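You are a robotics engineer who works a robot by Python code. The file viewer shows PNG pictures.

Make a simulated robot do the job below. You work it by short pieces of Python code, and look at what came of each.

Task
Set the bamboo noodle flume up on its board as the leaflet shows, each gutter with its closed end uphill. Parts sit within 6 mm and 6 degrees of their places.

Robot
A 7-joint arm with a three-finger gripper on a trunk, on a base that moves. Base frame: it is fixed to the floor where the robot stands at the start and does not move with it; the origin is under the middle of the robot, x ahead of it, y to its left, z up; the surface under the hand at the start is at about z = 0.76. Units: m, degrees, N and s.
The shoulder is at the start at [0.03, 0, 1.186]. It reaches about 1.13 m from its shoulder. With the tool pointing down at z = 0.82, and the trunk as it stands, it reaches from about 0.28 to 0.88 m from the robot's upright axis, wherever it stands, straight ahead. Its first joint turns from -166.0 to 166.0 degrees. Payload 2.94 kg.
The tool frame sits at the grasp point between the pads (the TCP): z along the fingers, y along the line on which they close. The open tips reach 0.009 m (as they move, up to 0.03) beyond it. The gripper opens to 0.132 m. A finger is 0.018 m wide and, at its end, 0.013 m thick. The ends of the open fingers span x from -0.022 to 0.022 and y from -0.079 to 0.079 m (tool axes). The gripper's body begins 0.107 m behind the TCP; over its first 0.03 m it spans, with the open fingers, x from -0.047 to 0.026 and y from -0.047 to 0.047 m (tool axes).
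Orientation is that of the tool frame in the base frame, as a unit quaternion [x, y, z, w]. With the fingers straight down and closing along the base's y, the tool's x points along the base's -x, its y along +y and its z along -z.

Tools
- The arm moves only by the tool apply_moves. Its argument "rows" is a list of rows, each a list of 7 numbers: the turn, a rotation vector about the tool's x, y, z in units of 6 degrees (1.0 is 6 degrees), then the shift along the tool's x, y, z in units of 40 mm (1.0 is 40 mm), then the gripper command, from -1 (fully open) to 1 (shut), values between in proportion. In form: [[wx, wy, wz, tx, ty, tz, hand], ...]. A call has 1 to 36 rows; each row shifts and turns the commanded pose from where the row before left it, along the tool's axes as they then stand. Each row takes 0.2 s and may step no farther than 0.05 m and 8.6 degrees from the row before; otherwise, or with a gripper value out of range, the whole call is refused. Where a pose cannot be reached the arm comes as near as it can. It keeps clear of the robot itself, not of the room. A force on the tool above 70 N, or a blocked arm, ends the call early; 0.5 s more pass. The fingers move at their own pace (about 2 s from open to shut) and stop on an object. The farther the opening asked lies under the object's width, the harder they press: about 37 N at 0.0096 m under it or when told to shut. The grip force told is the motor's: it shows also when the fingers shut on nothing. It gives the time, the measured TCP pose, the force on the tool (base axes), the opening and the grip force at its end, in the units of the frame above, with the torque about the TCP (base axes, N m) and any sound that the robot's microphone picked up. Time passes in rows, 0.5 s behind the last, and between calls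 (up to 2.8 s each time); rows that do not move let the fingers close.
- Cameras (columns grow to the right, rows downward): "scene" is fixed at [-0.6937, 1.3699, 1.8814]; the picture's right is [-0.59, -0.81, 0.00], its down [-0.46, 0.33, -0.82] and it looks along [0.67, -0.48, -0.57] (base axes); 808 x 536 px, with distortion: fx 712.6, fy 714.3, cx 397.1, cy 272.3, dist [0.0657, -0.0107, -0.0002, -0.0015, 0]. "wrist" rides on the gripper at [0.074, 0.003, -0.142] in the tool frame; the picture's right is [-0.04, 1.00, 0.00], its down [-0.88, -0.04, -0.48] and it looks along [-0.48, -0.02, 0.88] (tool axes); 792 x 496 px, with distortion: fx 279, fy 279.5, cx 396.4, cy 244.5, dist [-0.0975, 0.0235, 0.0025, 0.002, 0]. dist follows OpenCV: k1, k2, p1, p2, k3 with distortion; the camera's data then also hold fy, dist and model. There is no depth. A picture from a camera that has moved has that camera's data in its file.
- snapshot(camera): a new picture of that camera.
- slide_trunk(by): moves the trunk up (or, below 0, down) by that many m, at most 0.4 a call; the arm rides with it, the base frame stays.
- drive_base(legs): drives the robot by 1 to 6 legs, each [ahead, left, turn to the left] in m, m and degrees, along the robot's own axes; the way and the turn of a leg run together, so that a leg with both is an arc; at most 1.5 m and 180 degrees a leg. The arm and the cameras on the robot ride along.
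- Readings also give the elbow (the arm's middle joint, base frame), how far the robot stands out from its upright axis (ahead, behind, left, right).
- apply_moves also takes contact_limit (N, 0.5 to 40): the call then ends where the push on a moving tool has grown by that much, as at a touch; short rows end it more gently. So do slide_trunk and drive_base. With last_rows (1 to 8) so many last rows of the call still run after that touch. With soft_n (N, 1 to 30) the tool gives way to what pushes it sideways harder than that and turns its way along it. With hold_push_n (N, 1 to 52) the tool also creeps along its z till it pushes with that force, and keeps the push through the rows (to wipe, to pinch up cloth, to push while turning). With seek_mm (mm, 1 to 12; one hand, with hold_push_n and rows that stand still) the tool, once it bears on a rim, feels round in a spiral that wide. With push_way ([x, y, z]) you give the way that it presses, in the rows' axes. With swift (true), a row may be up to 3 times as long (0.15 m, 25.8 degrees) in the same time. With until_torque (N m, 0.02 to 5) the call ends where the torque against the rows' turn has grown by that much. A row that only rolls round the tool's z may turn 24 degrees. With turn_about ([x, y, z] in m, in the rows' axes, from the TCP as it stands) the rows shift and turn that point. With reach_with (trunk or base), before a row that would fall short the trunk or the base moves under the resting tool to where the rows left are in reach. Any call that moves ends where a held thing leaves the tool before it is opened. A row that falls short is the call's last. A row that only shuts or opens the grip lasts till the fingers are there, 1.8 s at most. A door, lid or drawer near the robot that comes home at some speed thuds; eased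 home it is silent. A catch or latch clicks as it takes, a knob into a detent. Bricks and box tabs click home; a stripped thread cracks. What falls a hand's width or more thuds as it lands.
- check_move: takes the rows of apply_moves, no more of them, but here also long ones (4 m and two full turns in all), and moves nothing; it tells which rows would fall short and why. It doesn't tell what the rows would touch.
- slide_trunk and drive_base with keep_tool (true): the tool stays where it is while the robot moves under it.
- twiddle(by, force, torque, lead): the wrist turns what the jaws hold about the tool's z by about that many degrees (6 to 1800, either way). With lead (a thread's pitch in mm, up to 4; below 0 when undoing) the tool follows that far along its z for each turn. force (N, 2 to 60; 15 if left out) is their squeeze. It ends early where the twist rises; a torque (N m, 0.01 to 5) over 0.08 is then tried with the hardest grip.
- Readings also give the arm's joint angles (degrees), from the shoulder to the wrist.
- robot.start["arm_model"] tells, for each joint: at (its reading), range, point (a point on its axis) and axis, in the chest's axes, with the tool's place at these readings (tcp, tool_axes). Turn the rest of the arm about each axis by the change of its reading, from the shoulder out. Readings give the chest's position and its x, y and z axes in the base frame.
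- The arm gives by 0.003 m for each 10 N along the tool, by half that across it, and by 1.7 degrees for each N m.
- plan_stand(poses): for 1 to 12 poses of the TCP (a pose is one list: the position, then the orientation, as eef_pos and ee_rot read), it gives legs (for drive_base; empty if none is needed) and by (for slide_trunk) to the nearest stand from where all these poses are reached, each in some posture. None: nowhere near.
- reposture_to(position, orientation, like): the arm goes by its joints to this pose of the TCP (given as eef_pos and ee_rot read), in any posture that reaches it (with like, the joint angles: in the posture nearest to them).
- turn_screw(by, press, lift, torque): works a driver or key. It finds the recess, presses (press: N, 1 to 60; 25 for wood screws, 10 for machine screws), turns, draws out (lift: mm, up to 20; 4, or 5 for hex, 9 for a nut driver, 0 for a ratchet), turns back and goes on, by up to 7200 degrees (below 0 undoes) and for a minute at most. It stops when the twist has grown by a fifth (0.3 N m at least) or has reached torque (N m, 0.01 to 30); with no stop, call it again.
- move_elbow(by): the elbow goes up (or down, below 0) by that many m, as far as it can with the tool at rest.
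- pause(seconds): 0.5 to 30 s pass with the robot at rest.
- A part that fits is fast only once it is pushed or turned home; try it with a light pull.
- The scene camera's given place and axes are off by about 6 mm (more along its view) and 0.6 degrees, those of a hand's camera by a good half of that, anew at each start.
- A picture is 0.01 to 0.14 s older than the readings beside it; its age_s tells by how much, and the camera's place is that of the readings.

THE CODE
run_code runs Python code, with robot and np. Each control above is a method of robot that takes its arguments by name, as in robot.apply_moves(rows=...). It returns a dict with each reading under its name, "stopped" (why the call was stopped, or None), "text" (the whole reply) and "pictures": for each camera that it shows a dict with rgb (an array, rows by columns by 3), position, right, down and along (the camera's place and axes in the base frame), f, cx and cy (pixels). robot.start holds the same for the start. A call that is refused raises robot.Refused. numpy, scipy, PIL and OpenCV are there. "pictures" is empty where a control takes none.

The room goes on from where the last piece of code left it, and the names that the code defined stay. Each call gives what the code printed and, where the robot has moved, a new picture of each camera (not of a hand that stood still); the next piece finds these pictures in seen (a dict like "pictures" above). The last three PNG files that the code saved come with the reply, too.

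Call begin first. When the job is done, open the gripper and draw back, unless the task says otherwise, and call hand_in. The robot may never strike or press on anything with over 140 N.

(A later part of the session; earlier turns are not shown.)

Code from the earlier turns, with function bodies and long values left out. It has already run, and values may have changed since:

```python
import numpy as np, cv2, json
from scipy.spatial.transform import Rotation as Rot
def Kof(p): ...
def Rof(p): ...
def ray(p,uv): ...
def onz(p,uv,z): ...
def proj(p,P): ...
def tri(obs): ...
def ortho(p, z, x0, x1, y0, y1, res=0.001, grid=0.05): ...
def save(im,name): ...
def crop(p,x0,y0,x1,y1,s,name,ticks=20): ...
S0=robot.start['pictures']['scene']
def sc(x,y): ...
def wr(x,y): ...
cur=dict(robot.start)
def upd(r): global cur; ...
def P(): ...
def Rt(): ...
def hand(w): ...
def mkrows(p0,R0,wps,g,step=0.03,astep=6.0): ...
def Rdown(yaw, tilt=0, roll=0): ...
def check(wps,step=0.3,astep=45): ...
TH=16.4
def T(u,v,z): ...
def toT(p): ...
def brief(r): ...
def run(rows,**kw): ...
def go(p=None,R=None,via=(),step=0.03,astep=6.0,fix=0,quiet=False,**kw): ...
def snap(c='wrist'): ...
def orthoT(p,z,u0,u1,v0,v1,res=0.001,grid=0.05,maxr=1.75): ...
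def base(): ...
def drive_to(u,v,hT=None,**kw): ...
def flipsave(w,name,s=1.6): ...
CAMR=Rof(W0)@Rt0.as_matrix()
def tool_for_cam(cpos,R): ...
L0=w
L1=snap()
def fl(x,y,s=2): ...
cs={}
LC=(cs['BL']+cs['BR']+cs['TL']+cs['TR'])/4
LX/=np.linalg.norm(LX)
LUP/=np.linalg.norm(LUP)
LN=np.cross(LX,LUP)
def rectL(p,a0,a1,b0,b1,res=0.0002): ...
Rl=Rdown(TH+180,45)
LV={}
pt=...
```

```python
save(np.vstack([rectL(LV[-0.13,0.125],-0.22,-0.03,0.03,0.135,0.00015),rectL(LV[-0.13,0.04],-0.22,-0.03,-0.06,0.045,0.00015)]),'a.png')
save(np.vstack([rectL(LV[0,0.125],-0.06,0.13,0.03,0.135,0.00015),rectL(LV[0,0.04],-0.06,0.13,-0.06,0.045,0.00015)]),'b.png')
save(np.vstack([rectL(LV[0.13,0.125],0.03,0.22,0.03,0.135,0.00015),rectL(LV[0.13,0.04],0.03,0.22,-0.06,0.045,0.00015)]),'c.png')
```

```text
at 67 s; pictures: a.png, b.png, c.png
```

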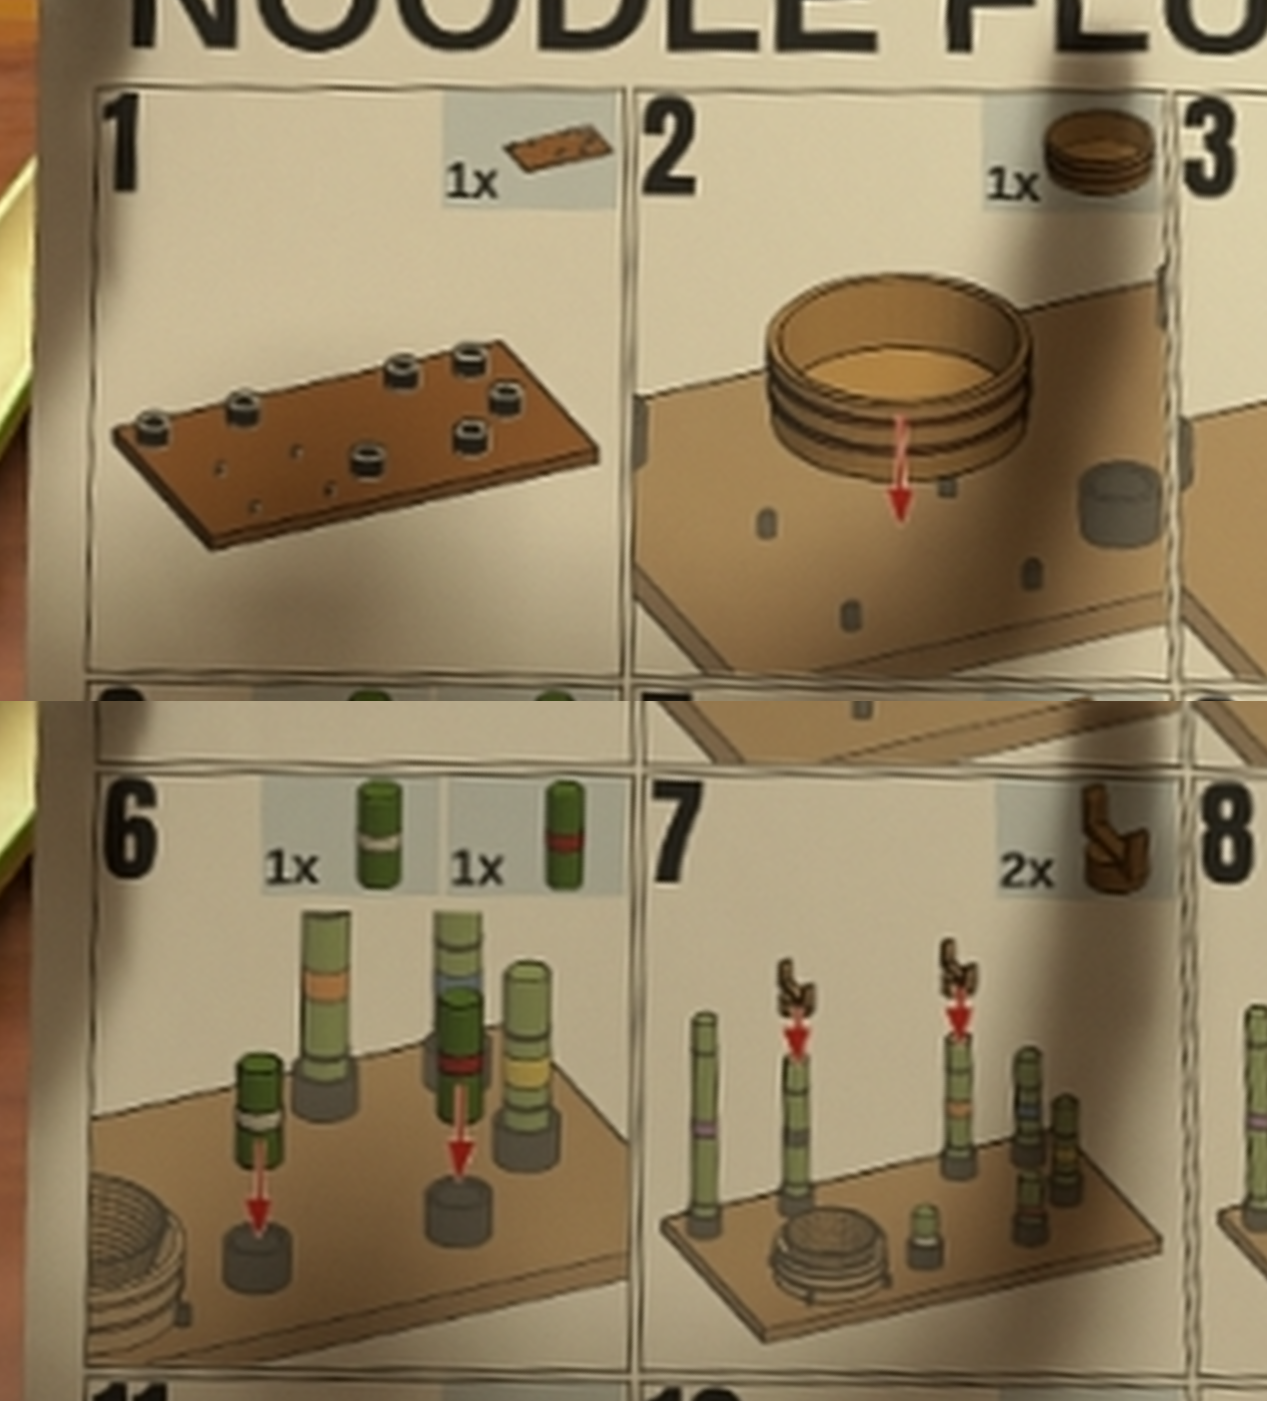

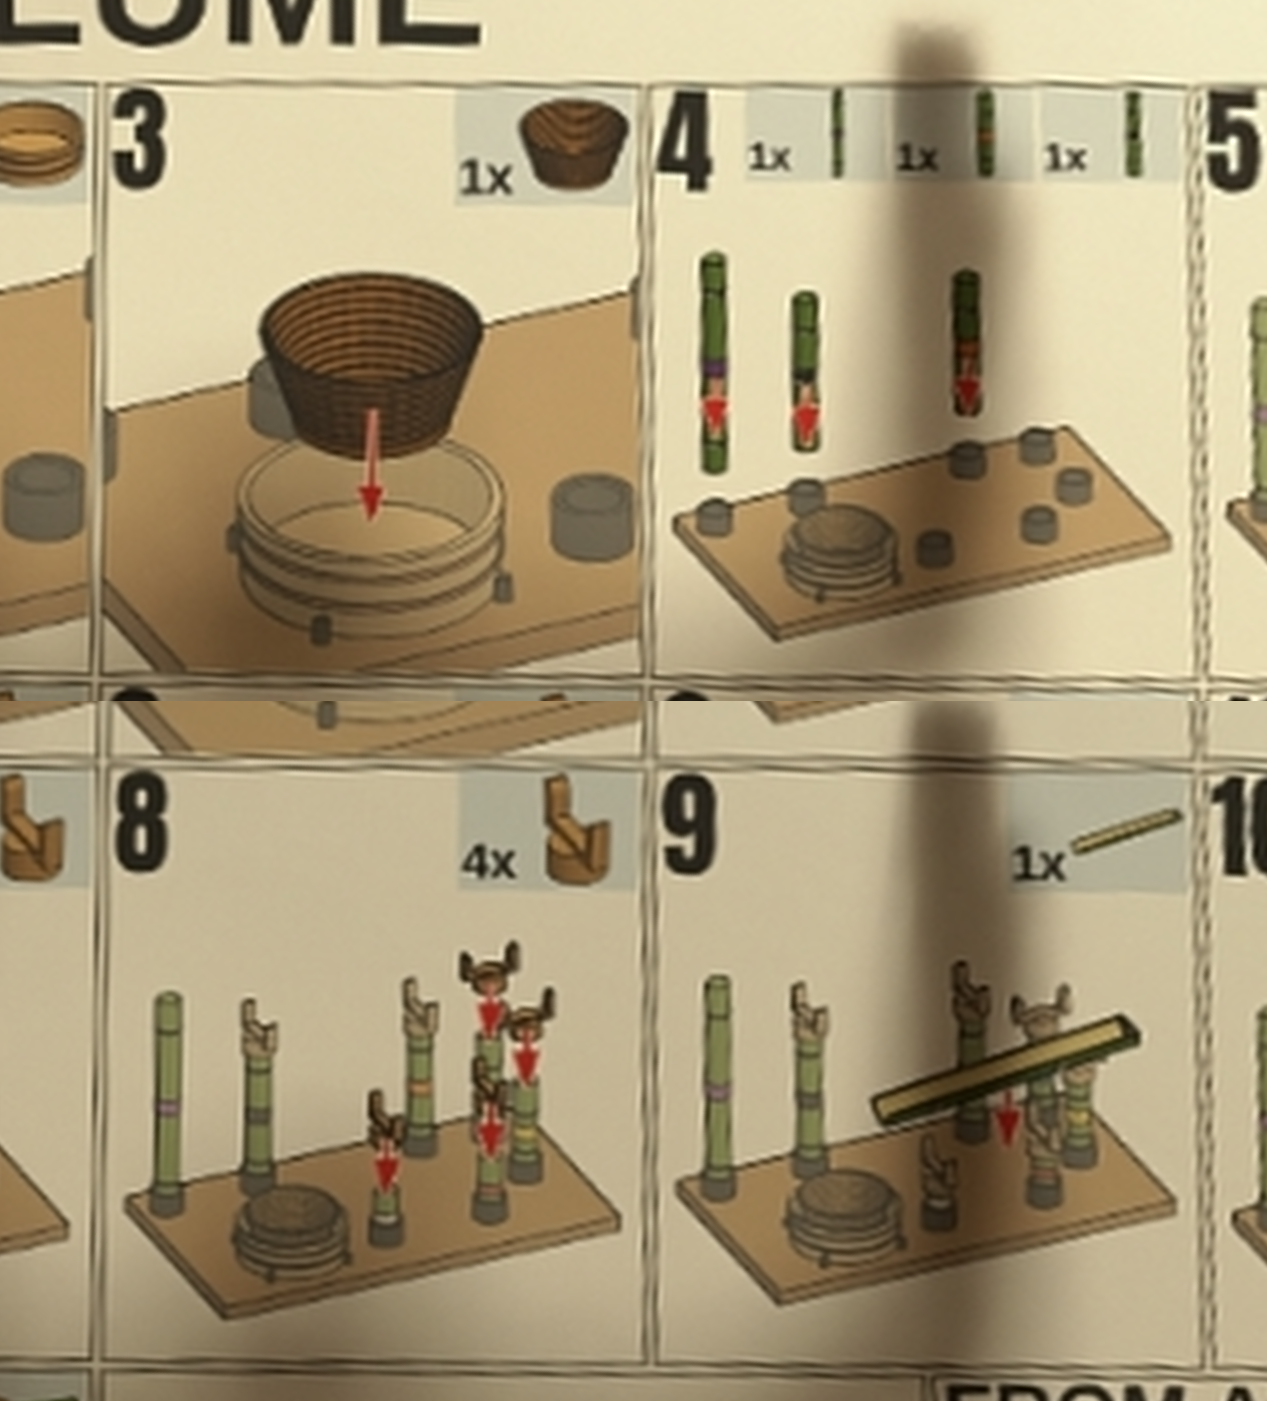

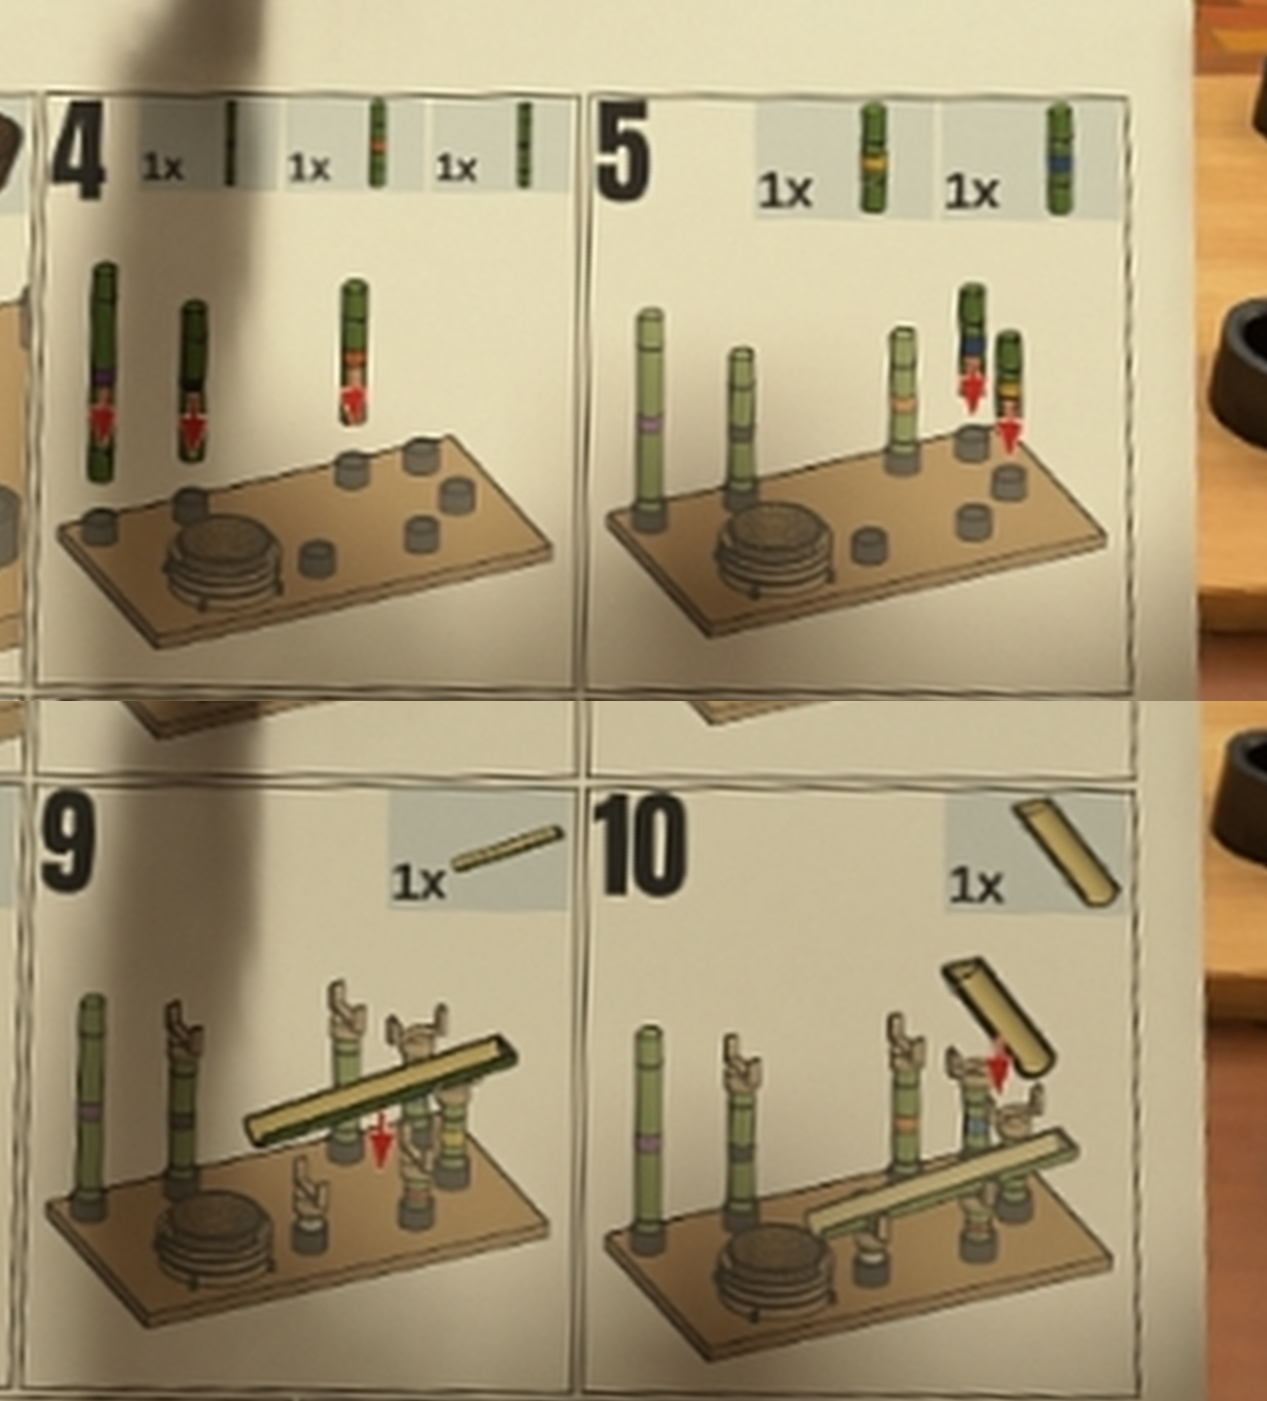

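```python
ALL=[]
def snap(c='wrist'):
    r=robot.snapshot(camera=c)
    p=dict(r['pictures'][c])
    src=r if 'eef_pos' in r else cur
    p['eef']=np.array(src['eef_pos']);p['q']=np.array(src['ee_rot']);p['base']=list(src['robot x, y, heading']);p['J']=list(src['joint angles']);p['w']=src['grip_width']
    if c=='wrist': ALL.append(p)
    return p
print(robot.snapshot(camera='wrist').keys())
def camoff(p):
    R=Rot.from_quat(p['q']); 
    M=Rof(p)@R.as_matrix()
    return np.round(R.inv().apply(p['position']-p['eef'])*1000,1), np.round(np.degrees(Rot.from_matrix(M@CAMR.T).as_rotvec()),2)
LW=[]
go(P()+0.03*LN,quiet=True)
for a,b,d,yaw,tl in [(0.148,-0.02,0.185,0,50),(0.14,-0.03,0.185,0,55),(0.155,-0.04,0.185,0,50),(0.148,-0.05,0.19,0,45),(0.148,-0.045,0.175,0,60),(0.03,-0.045,0.175,0,60),(0.03,-0.03,0.185,0,50),
   (0.1,0.0,0.25,25,35),(-0.1,0.0,0.25,-25,35),(0,0.05,0.25,0,20)]:
    Rl=Rdown(TH+180+yaw,tl)
    pt=tool_for_cam(LC+d*LN+a*LX+b*LUP,Rl)
    cl=(pt-LC)@LN
    if cl<0.03: pt+=LN*(0.03-cl)
    r=go(pt,Rl,quiet=True,fix=1)
    w=snap();LW.append(w)
    print(a,b,round(cl,3),np.round((P()-pt)*1000,1),camoff(w))
save(rectL(LW[4],0.065,0.21,-0.145,-0.045,0.0001),'a.png')
save(rectL(LW[5],-0.06,0.085,-0.145,-0.045,0.0001),'b.png')
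```

```text
dict_keys(['stopped', 'text', 'taken', 'pictures'])
pos [0.8096, 0.3746, 1.0604] T [0.8824 0.1308 1.0604] F [-0.1, 0.4, -0.8] tq [0.0, 0.0, 0.01] w 0.1322 gf 0.0 J [10.5, 26.8, 26.8, 74.8, 46.5, 10.1, -53.8] stop None
   err mm 4.8 deg 0.53
0.148 -0.02 0.032 [ 0.4 -0.5  1.2] (array([  75.3,    1.6, -142.7]), array([-0.32, -0.04,  0.  ]))
0.14 -0.03 0.036 [-0.7 -2.2 -1.3] (array([  75. ,    1.4, -141. ]), array([-0.1 ,  0.05,  0.06]))
pos [0.843, 0.4124, 0.9139] T [0.9251 0.1576 0.9139] F [1.0, -0.7, -0.4] tq [0.03, 0.02, 0.0] w 0.1322 gf 0.1 J [14.0, 11.8, 84.7, 33.6, 88.5, 10.9, -97.6] stop None
   err mm 3.3 deg 0.17
0.155 -0.04 0.032 [ 1.6 -0.2  2.9] (array([  75.9,    1.6, -140.2]), array([-0.09, -0.09,  0.06]))
0.148 -0.05 0.034 [-0.1 -1.6 -0.6] (array([  74.3,    2.2, -143. ]), array([-0.08, -0.1 ,  0.16]))
0.148 -0.045 0.031 [-0.3  0.2 -1.5] (array([  74.4,    1.5, -142.8]), array([-0.14,  0.05, -0.02]))
pos [0.8654, 0.2913, 0.9318] T [0.9124 0.0351 0.9318] F [-0.2, 0.0, 0.7] tq [0.01, 0.0, 0.01] w 0.1322 gf 0.0 J [2.7, 7.8, 96.8, 26.7, 164.4, 12.0, -166.6] stop None
   err mm 3.9 deg 0.87
0.03 -0.045 0.031 [-3.   1.2  2.2] (array([  73.7,    2.4, -142.8]), array([-0.1 ,  0.17,  0.15]))
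0.03 -0.03 0.032 [-0.1 -1.5  0.8] (array([  75.1,    3.6, -142.5]), array([0.03, 0.07, 0.1 ]))
0.1 0.0 0.1 [ 0.7 -0.3  0.8] (array([  75.3,    2.5, -142.9]), array([-0.11,  0.17,  0.14]))
-0.1 0.0 0.105 [-0.3 -0.1 -0.8] (array([  73.5,    1.6, -141.8]), array([-0.04, -0.06, -0.03]))
pos [0.945, 0.2724, 0.9448] T [ 0.9835 -0.0055  0.9448] F [0.1, 0.4, 0.1] tq [0.0, 0.0, 0.02] w 0.1322 gf 0.1 J [-3.0, 38.7, 8.9, 93.4, 162.5, -15.8, -154.5] stop None
   err mm 10.8 deg 8.25
0 0.05 0.096 [ 7.1 -7.4 -3.6] (array([  75.7,    3.1, -142.2]), array([-0.17, -0.02,  0.11]))
at 93 s; pictures: scene, wrist, a.png, b.png
```

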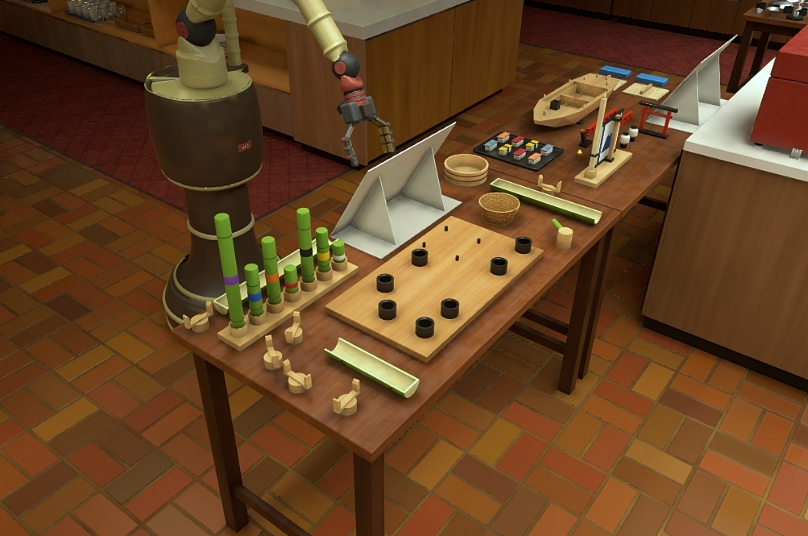

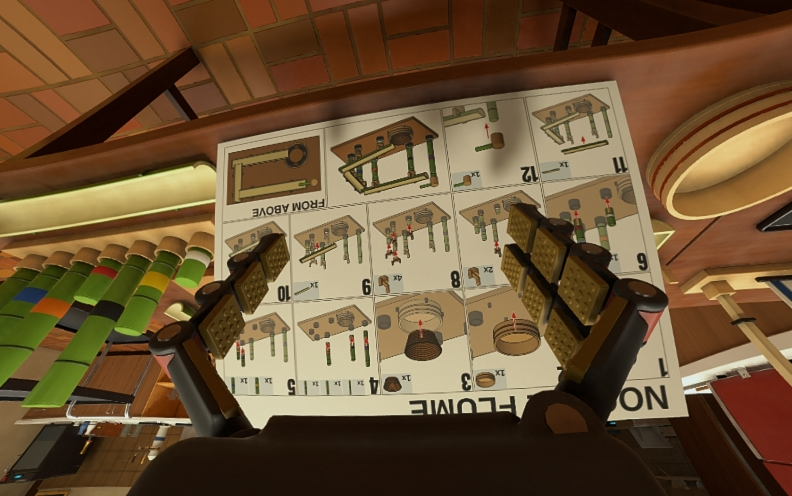

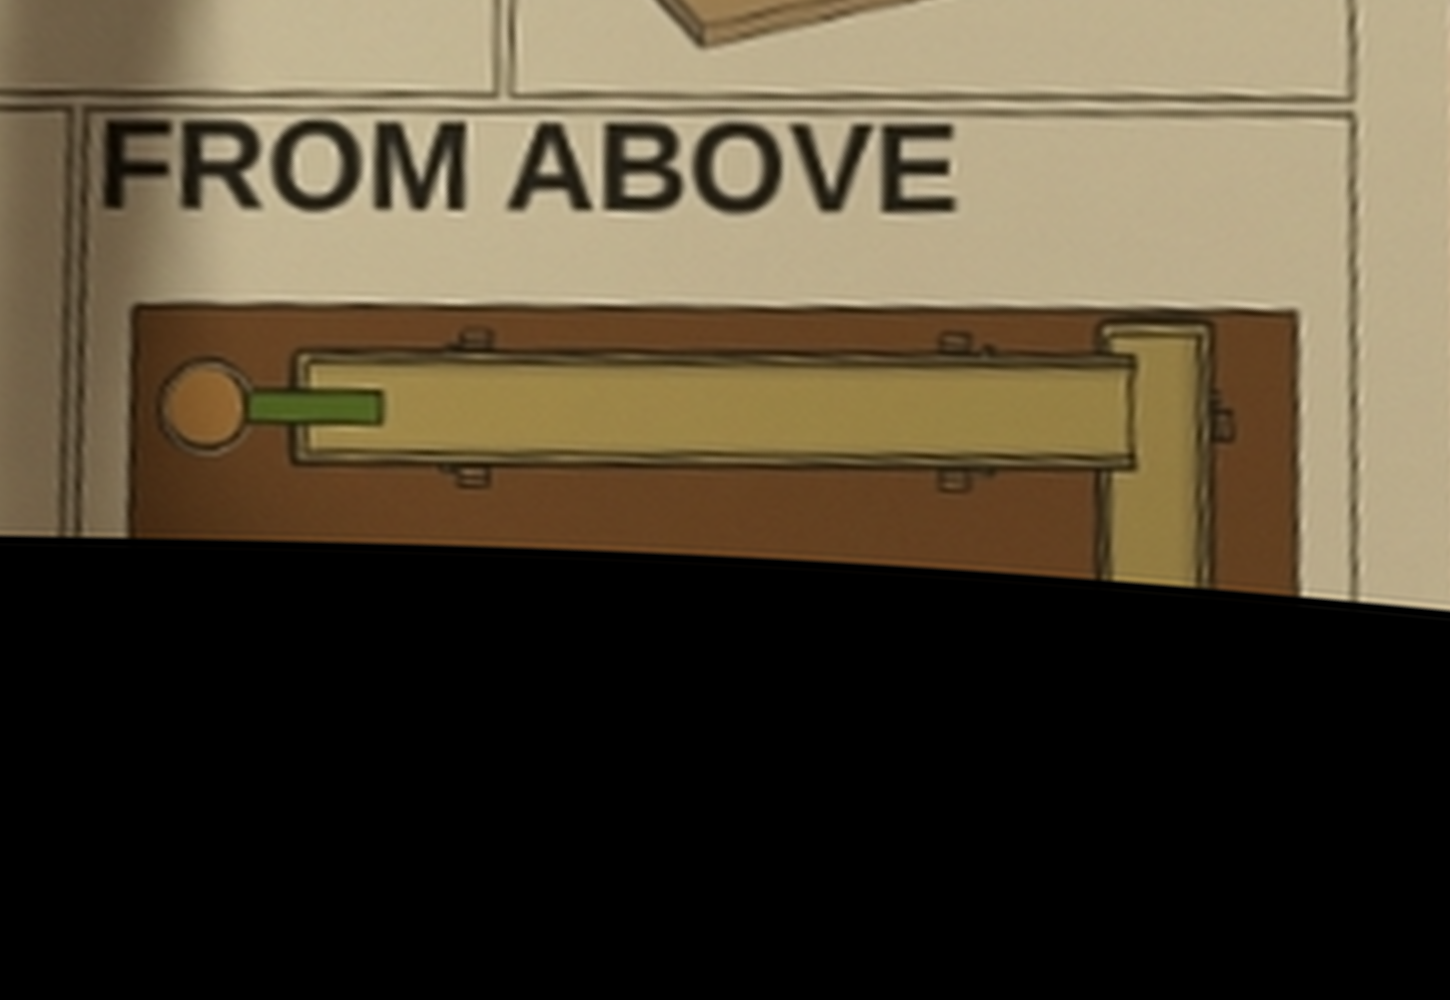

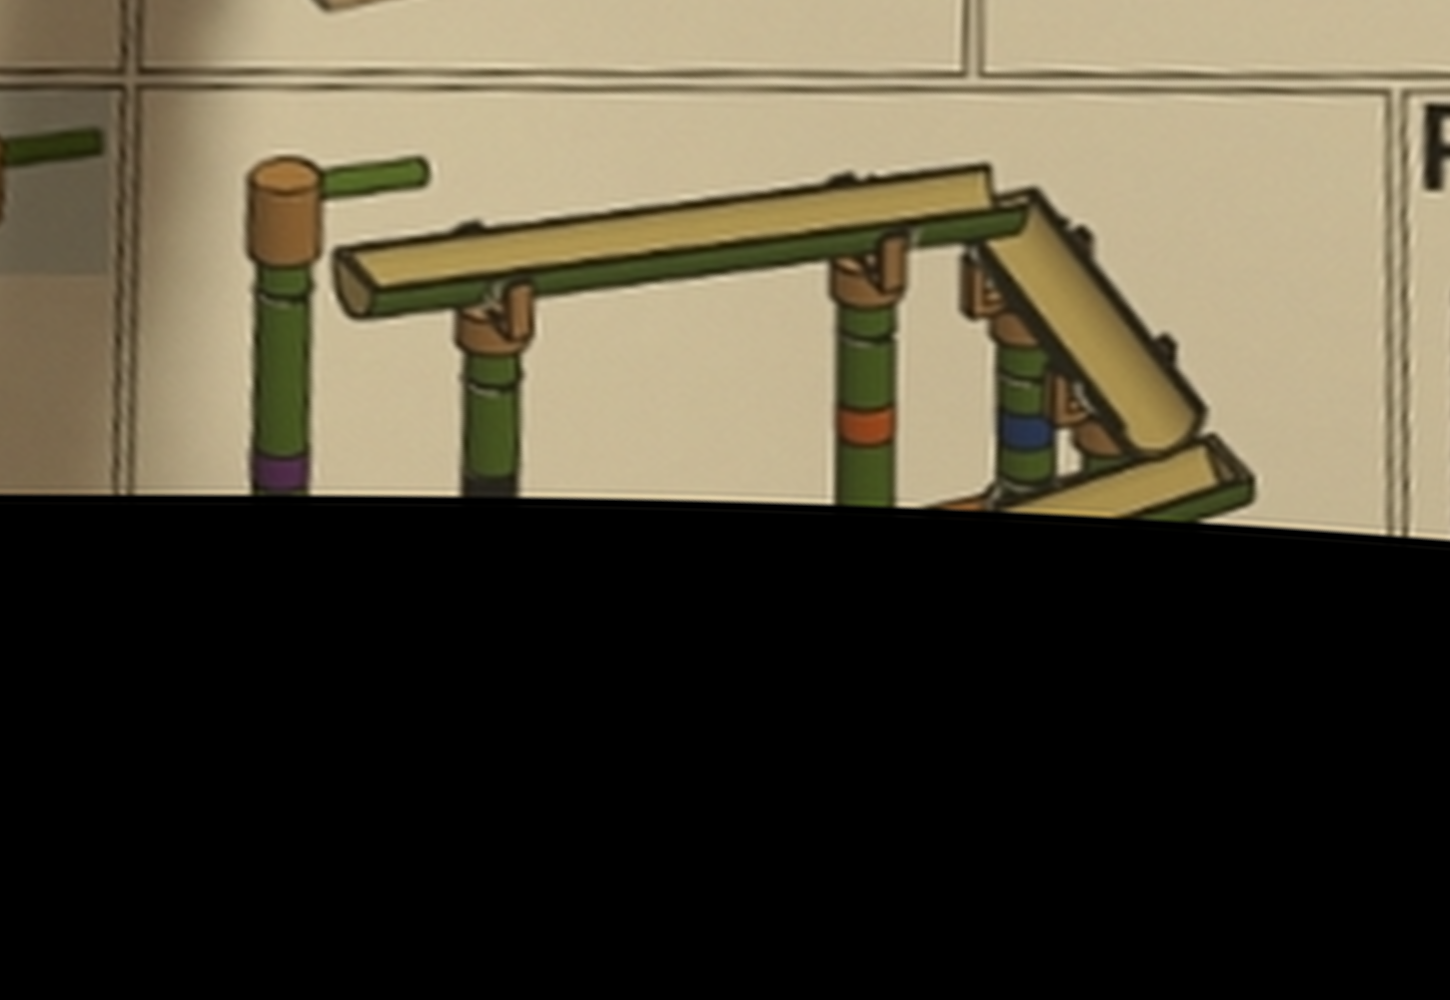

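```python
go(T(1.2,0,1.15),Rt())
r=upd(robot.reposture_to(position=list(T(1.27,0,1.15)),orientation=list(Rdown(TH+180,0).as_quat()),like=[0,-4.5,26,103,0,55,0]))
brief(r)
def merged(views,a0,a1,b0,b1,res):
    ims=[rectL(p,a0,a1,b0,b1,res).astype(np.float32) for p in views]
    def nrm(im):
        g=im.mean(2); return (g/(cv2.GaussianBlur(g,(0,0),40)+5)).astype(np.float32)
    ref=nrm(ims[0]); acc=ims[0].copy(); wt=np.ones(ref.shape,np.float32)
    for im in ims[1:]:
        m=cv2.erode((im.sum(2)>0).astype(np.uint8),np.ones((31,31)))
        H=np.eye(3,dtype=np.float32)
        try:
            for s in (12,5,2):
                cc,H=cv2.findTransformECC(cv2.GaussianBlur(ref,(0,0),s),cv2.GaussianBlur(nrm(im),(0,0),s),H,cv2.MOTION_HOMOGRAPHY,(3,60,1e-6),m,1)
        except Exception as e: print('fail');continue
        print(round(cc,3))
        if cc<0.9: continue
        sz=ref.shape[::-1]
        mm=cv2.warpPerspective(m.astype(np.float32),H,sz,flags=cv2.INTER_LINEAR|cv2.WARP_INVERSE_MAP)
        acc+=cv2.warpPerspective(im,H,sz,flags=cv2.INTER_CUBIC|cv2.WARP_INVERSE_MAP)*mm[...,None]; wt+=mm
    o=acc/wt[...,None]
    o=o+0.9*(o-cv2.GaussianBlur(o,(0,0),5))
    return np.clip(o*1.2,0,255).astype(np.uint8)
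TOP=merged([LW[3],LV[0.13,-0.05],LW[2],LW[1],LW[0],LW[4]],0.065,0.21,-0.145,-0.06,0.0001)
save(TOP,'a.png'); save(TOP,'top_view.png')
```

```text
pos [1.0754, 0.3137, 1.0728] T [ 1.1202 -0.0027  1.0728] F [-0.3, -0.5, 0.3] tq [0.01, 0.02, 0.0] w 0.1322 gf 0.0 J [-3.3, 15.0, 8.9, 115.0, 164.3, -18.0, -156.0] stop None
   err mm 111.1 deg 0.00
pos [1.2173, 0.3586, 1.1501] T [1.2690e+00 3.0000e-04 1.1501e+00] F [-0.2, -0.8, -0.7] tq [0.03, 0.0, -0.02] w 0.1322 gf 0.0 J [-1.1, 8.8, -6.1, 122.0, 0.1, 55.3, 0.6] stop None
0.96
0.928
0.9
0.93
0.906
at 99 s; pictures: scene, wrist, a.png, top_view.png
```

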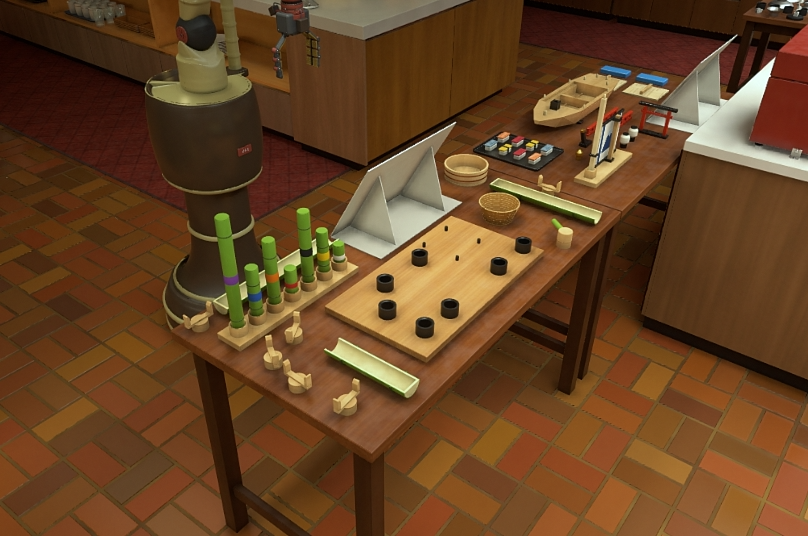

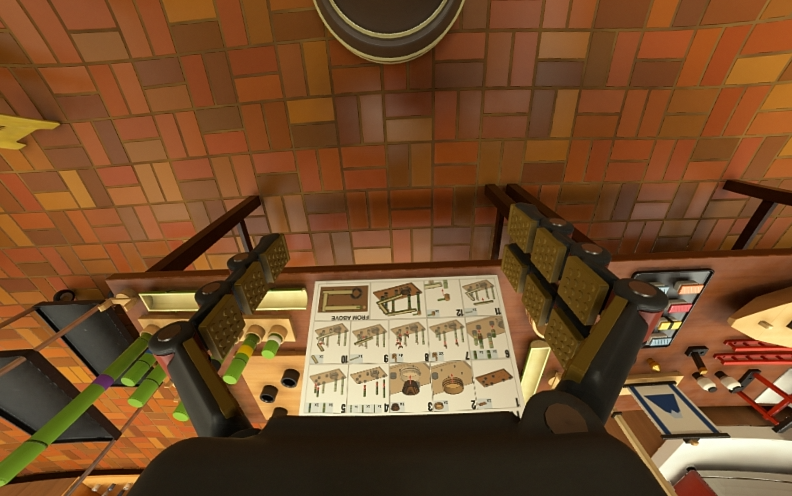

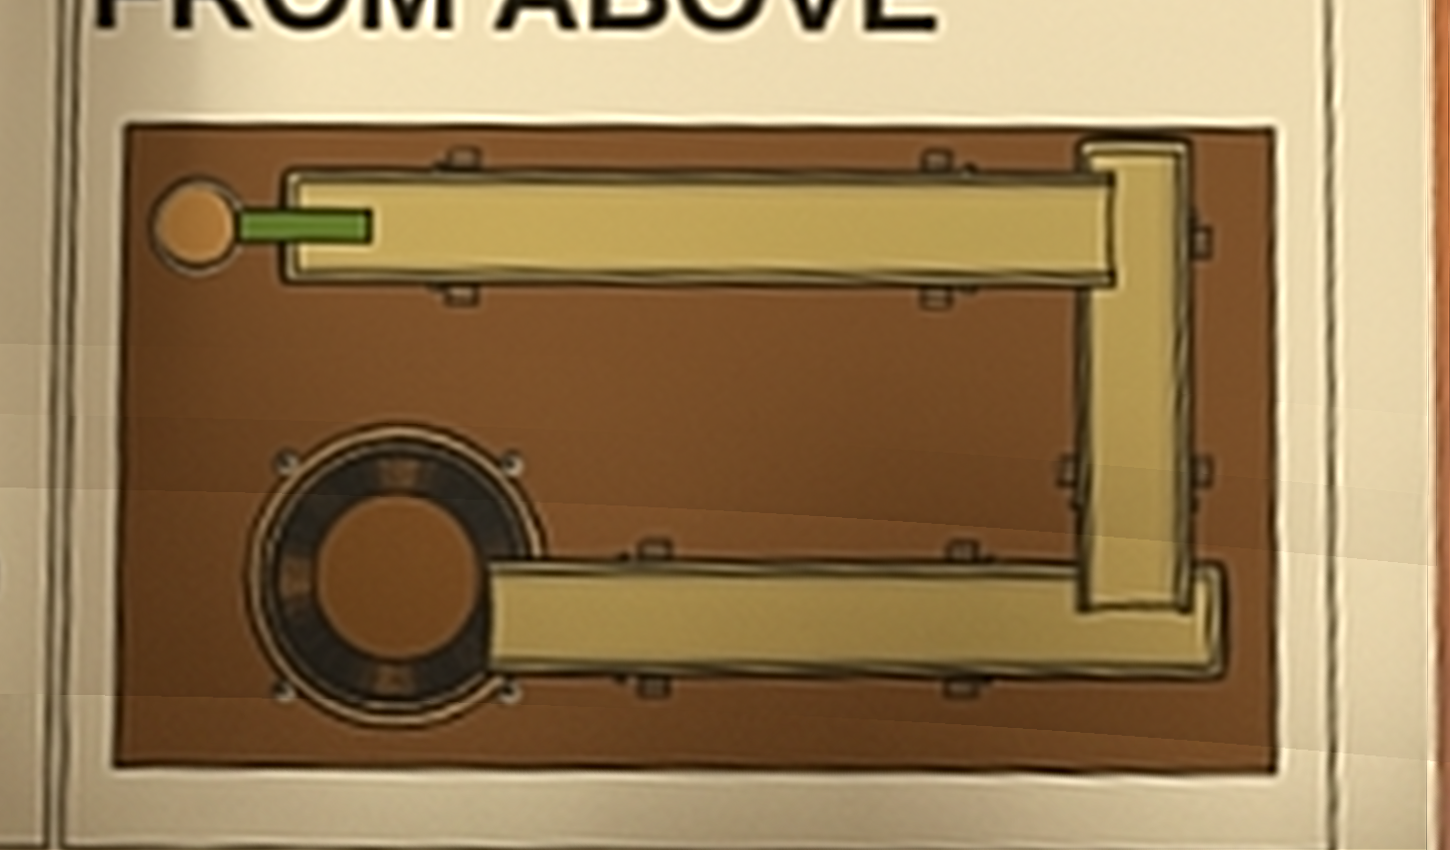

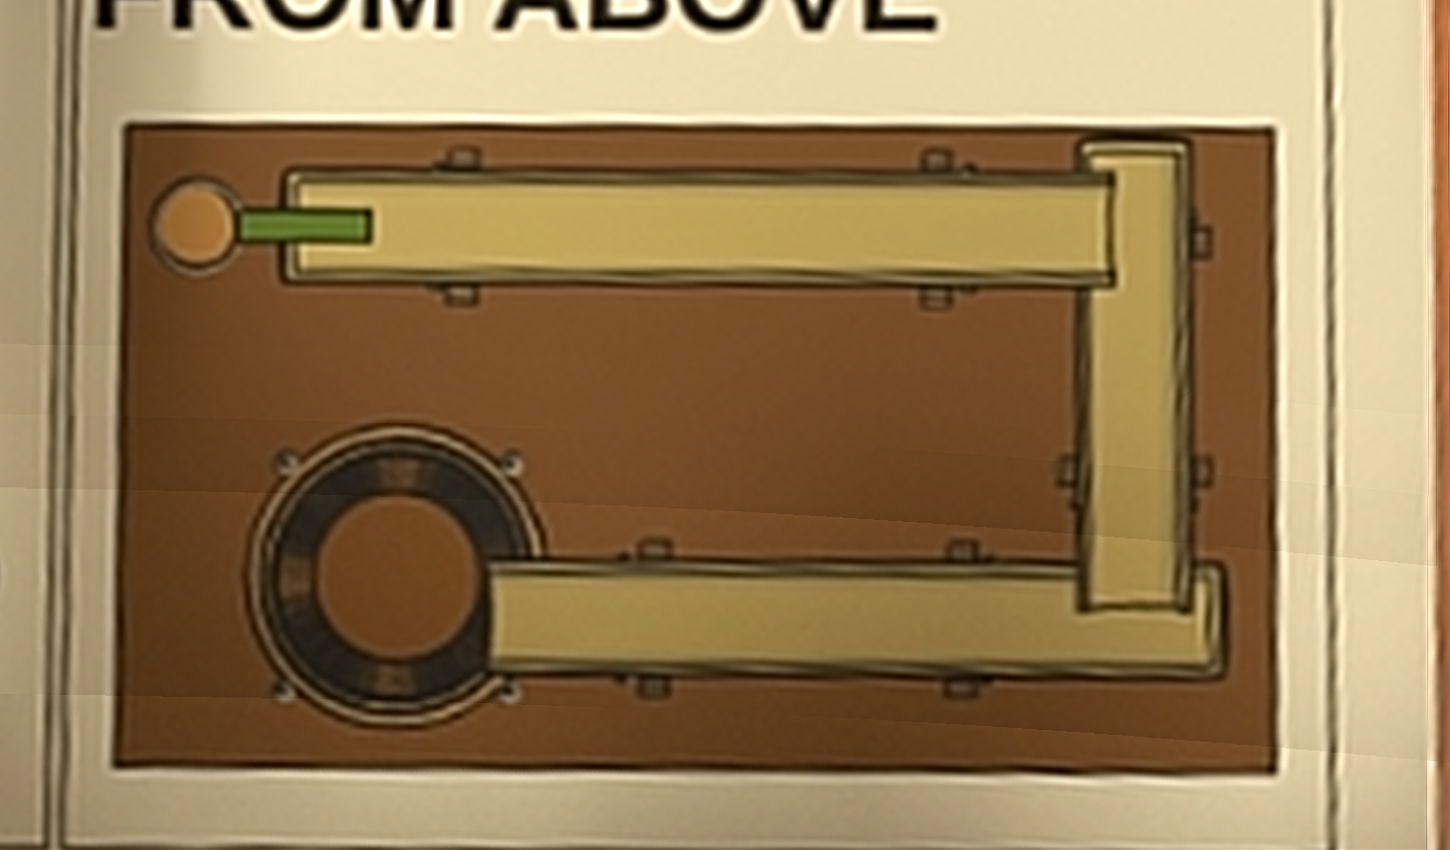

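```python
go(T(1.33,0.0,1.27),Rdown(TH+180,10))
drive_to(1.56,0.55,-90)
drive_to(1.56,0.55,0)
drive_to(1.38,1.10,0)
drive_to(0.3,1.11,0)
drive_to(-0.02,1.11,0)
drive_to(-0.02,0.1,0)
```

```text
pos [1.2802, 0.374, 1.2721] T [ 1.3337 -0.0027  1.2721] F [0.1, 0.5, -1.7] tq [0.05, 0.01, 0.0] w 0.1322 gf 0.0 J [-1.7, -8.4, -10.4, 127.7, -0.2, 60.6, 1.7] stop None
   err mm 5.0 deg 0.27
base T [1.567 0.544 0.   ] hT -90.1 stop None
base T [1.56  0.547 0.   ] hT -1.7 stop None
base T [1.374 1.105 0.   ] hT -0.4 stop None
base T [0.298 1.101 0.   ] hT 0.5 stop None
base T [-0.019  1.11   0.   ] hT 0.6 stop None
base T [-0.013  0.091  0.   ] hT 1.1 stop None
at 131 s; pictures: scene, wrist
```

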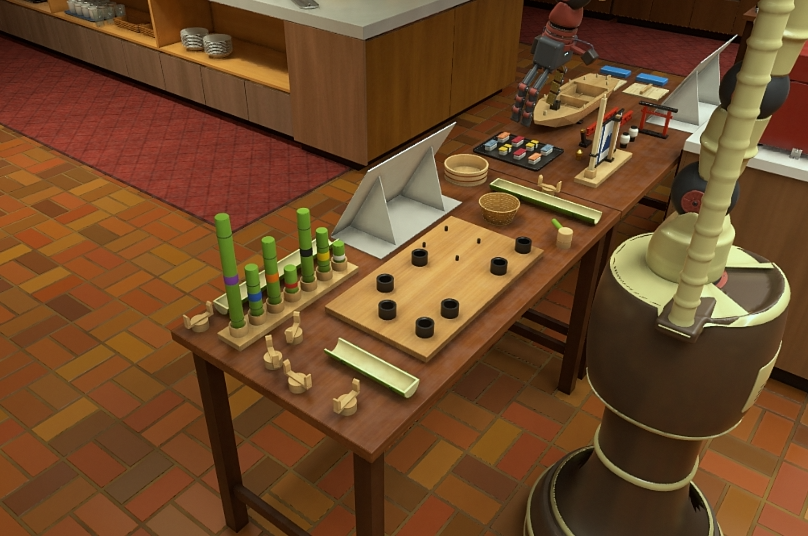

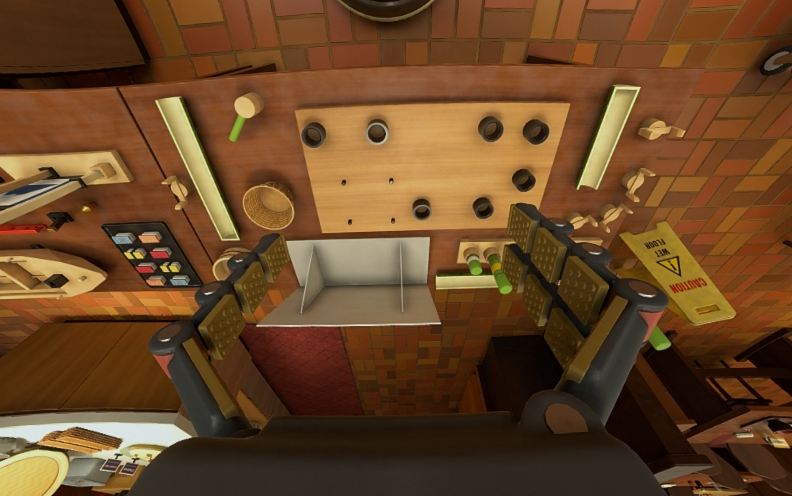

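```python
CAMP0=np.array([0.0746,0.0026,-0.1422])
def RT(yaw=0,tilt=0,roll=0): return Rdown(TH+yaw,tilt,roll)
def safe_go(p,R,via=(),**kw):
    t=check(list(via)+[(p,R)],0.1,20)
    if 'every row is in reach' not in t:
        print('NOT REACHABLE:',t); raise RuntimeError('reach')
    return go(p,R,via=via,**kw)
BV=[]
for (u,v,z,yaw,tl) in [(0.52,0.15,1.0,0,-10),(0.50,0.0,0.92,0,-5),(0.50,0.30,0.92,0,-5),(0.56,0.2,0.92,60,-5),(0.58,0.1,0.92,100,0),(0.58,0.18,0.95,150,0),(0.56,0.15,1.0,75,0),
                       (0.56,0.15,1.0,0,0),(0.56,0.12,0.92,-60,-5),(0.58,0.25,0.92,-100,0),(0.58,0.12,0.95,-150,0),(0.56,0.15,1.0,-75,0),(0.52,0.15,0.9,0,15)]:
    p=T(u,v,z);R=RT(yaw,tl)
    r=safe_go(p,R,quiet=True)
    w=snap();BV.append(w)
    print(np.round((P()-p)*1000,1),np.round((w['position']-R.apply(CAMP0)-p)*1000,1),camoff(w),cur['joint angles'])
flipsave(BV[1],'a.png',2);flipsave(BV[2],'b.png',2)
```

```text
pos [0.4602, 0.2894, 0.9979] T [0.5232 0.1477 0.9979] F [-0.3, -0.3, -0.2] tq [-0.01, 0.04, 0.03] w 0.1322 gf 0.0 J [-5.1, 27.8, 2.8, 109.4, 1.3, 49.4, 5.2] stop None
   err mm 4.5 deg 0.16
[ 3.7 -1.3 -2.1] [ 2.7  2.7 -3.3] (array([  73.9,    6.5, -141.2]), array([-0.1 ,  0.03,  0.18])) [-5.1, 27.8, 2.8, 109.4, 1.3, 49.4, 5.2]
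pos [0.4763, 0.1452, 0.9205] T [0.4979 0.0048 0.9205] F [-0.2, -0.4, -0.5] tq [0.0, 0.01, -0.04] w 0.1322 gf 0.1 J [10.8, 28.5, 9.1, 114.0, -1.1, 33.2, -8.8] stop None
   err mm 5.3 deg 0.28
[-3.4  4.   0.5] [-1.5  4.4  0. ] (array([  72.8,    3.1, -141.8]), array([-0.15, -0.02,  0.05])) [10.8, 28.5, 9.1, 114.0, -1.1, 33.2, -8.8]
[-1.2 -1.2 -0.7] [-1.1  2.5 -2.7] (array([  73.7,    5.3, -140.2]), array([ 0.  ,  0.11, -0.01])) [-21.6, 30.8, 10.1, 107.6, 2.7, 36.1, 20.5]
[ 2.1 -0.2 -0.4] [ 0.8  2.2 -0.4] (array([  72.1,    4.5, -142.7]), array([-0.19,  0.07,  0.09])) [-12.1, 33.0, 10.3, 103.5, -6.0, 36.3, -42.1]
[ 0.4 -0.2  1. ] [-2.6 -0.1  1.4] (array([  73.4,    4.2, -142.5]), array([-0.12,  0.03,  0.02])) [0.0, 31.4, 11.2, 104.8, 0.0, 31.8, -99.1]
[-1.7  0.5 -1.9] [ 0.4 -0.8 -1.9] (array([  76.1,    2.9, -142.7]), array([-0.05, -0.11,  0.18])) [-7.9, 29.9, 10.5, 103.2, 0.3, 36.4, -141.0]
pos [0.4953, 0.3014, 1.0031] T [0.5602 0.1493 1.0031] F [0.2, 0.1, 0.0] tq [-0.05, 0.0, -0.01] w 0.1322 gf 0.1 J [-5.3, 22.6, 10.6, 106.5, -0.2, 39.9, -68.6] stop None
   err mm 3.2 deg 0.13
[ 0.4 -0.6  3.1] [-0.9  1.2  3.1] (array([  72.9,    3.8, -142.1]), array([-0.18,  0.08,  0.03])) [-5.3, 22.6, 10.6, 106.5, -0.2, 39.9, -68.6]
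[-0.6 -0.2 -0.5] [-0.2  2.   0.8] (array([  73.7,    4.4, -143.5]), array([-0.16, -0.03, -0.07])) [-5.3, 22.2, 12.0, 105.7, -0.2, 40.0, 6.2]
[ 1.2 -0.  -1.6] [ 4.   1.6 -1.2] (array([  74.9,    4.6, -142.1]), array([-0.02, -0.11,  0.01])) [0.2, 29.8, 15.7, 102.7, 8.2, 34.6, 54.4]
[-1.9  0.7  0.8] [-2.   0.8 -0.6] (array([  74.2,    3.8, -141. ]), array([-0.14, -0.02,  0.12])) [-15.0, 31.3, 14.5, 98.9, -0.5, 34.7, 116.3]
[ 0.4 -1.7  0.3] [ 1.5 -2.  -0.4] (array([  75. ,    3.2, -141.6]), array([-0.1 , -0.04, -0.01])) [-1.8, 26.6, 14.9, 101.7, 0.3, 36.6, 152.6]
[ 0.1 -0.  -2. ] [-0.1 -0.7  0.4] (array([  73.9,    2.7, -144.7]), array([-0.09,  0.01,  0.08])) [-5.3, 20.4, 14.7, 104.3, 0.0, 40.0, 81.3]
[1.2 1.  0.3] [1.5 1.5 1.1] (array([  73.7,    3.8, -143. ]), array([-0.3 , -0.04,  0.1 ])) [-6.7, 18.5, 25.6, 116.2, -20.4, 4.9, 27.8]
at 165 s; pictures: scene, wrist, a.png, b.png
```

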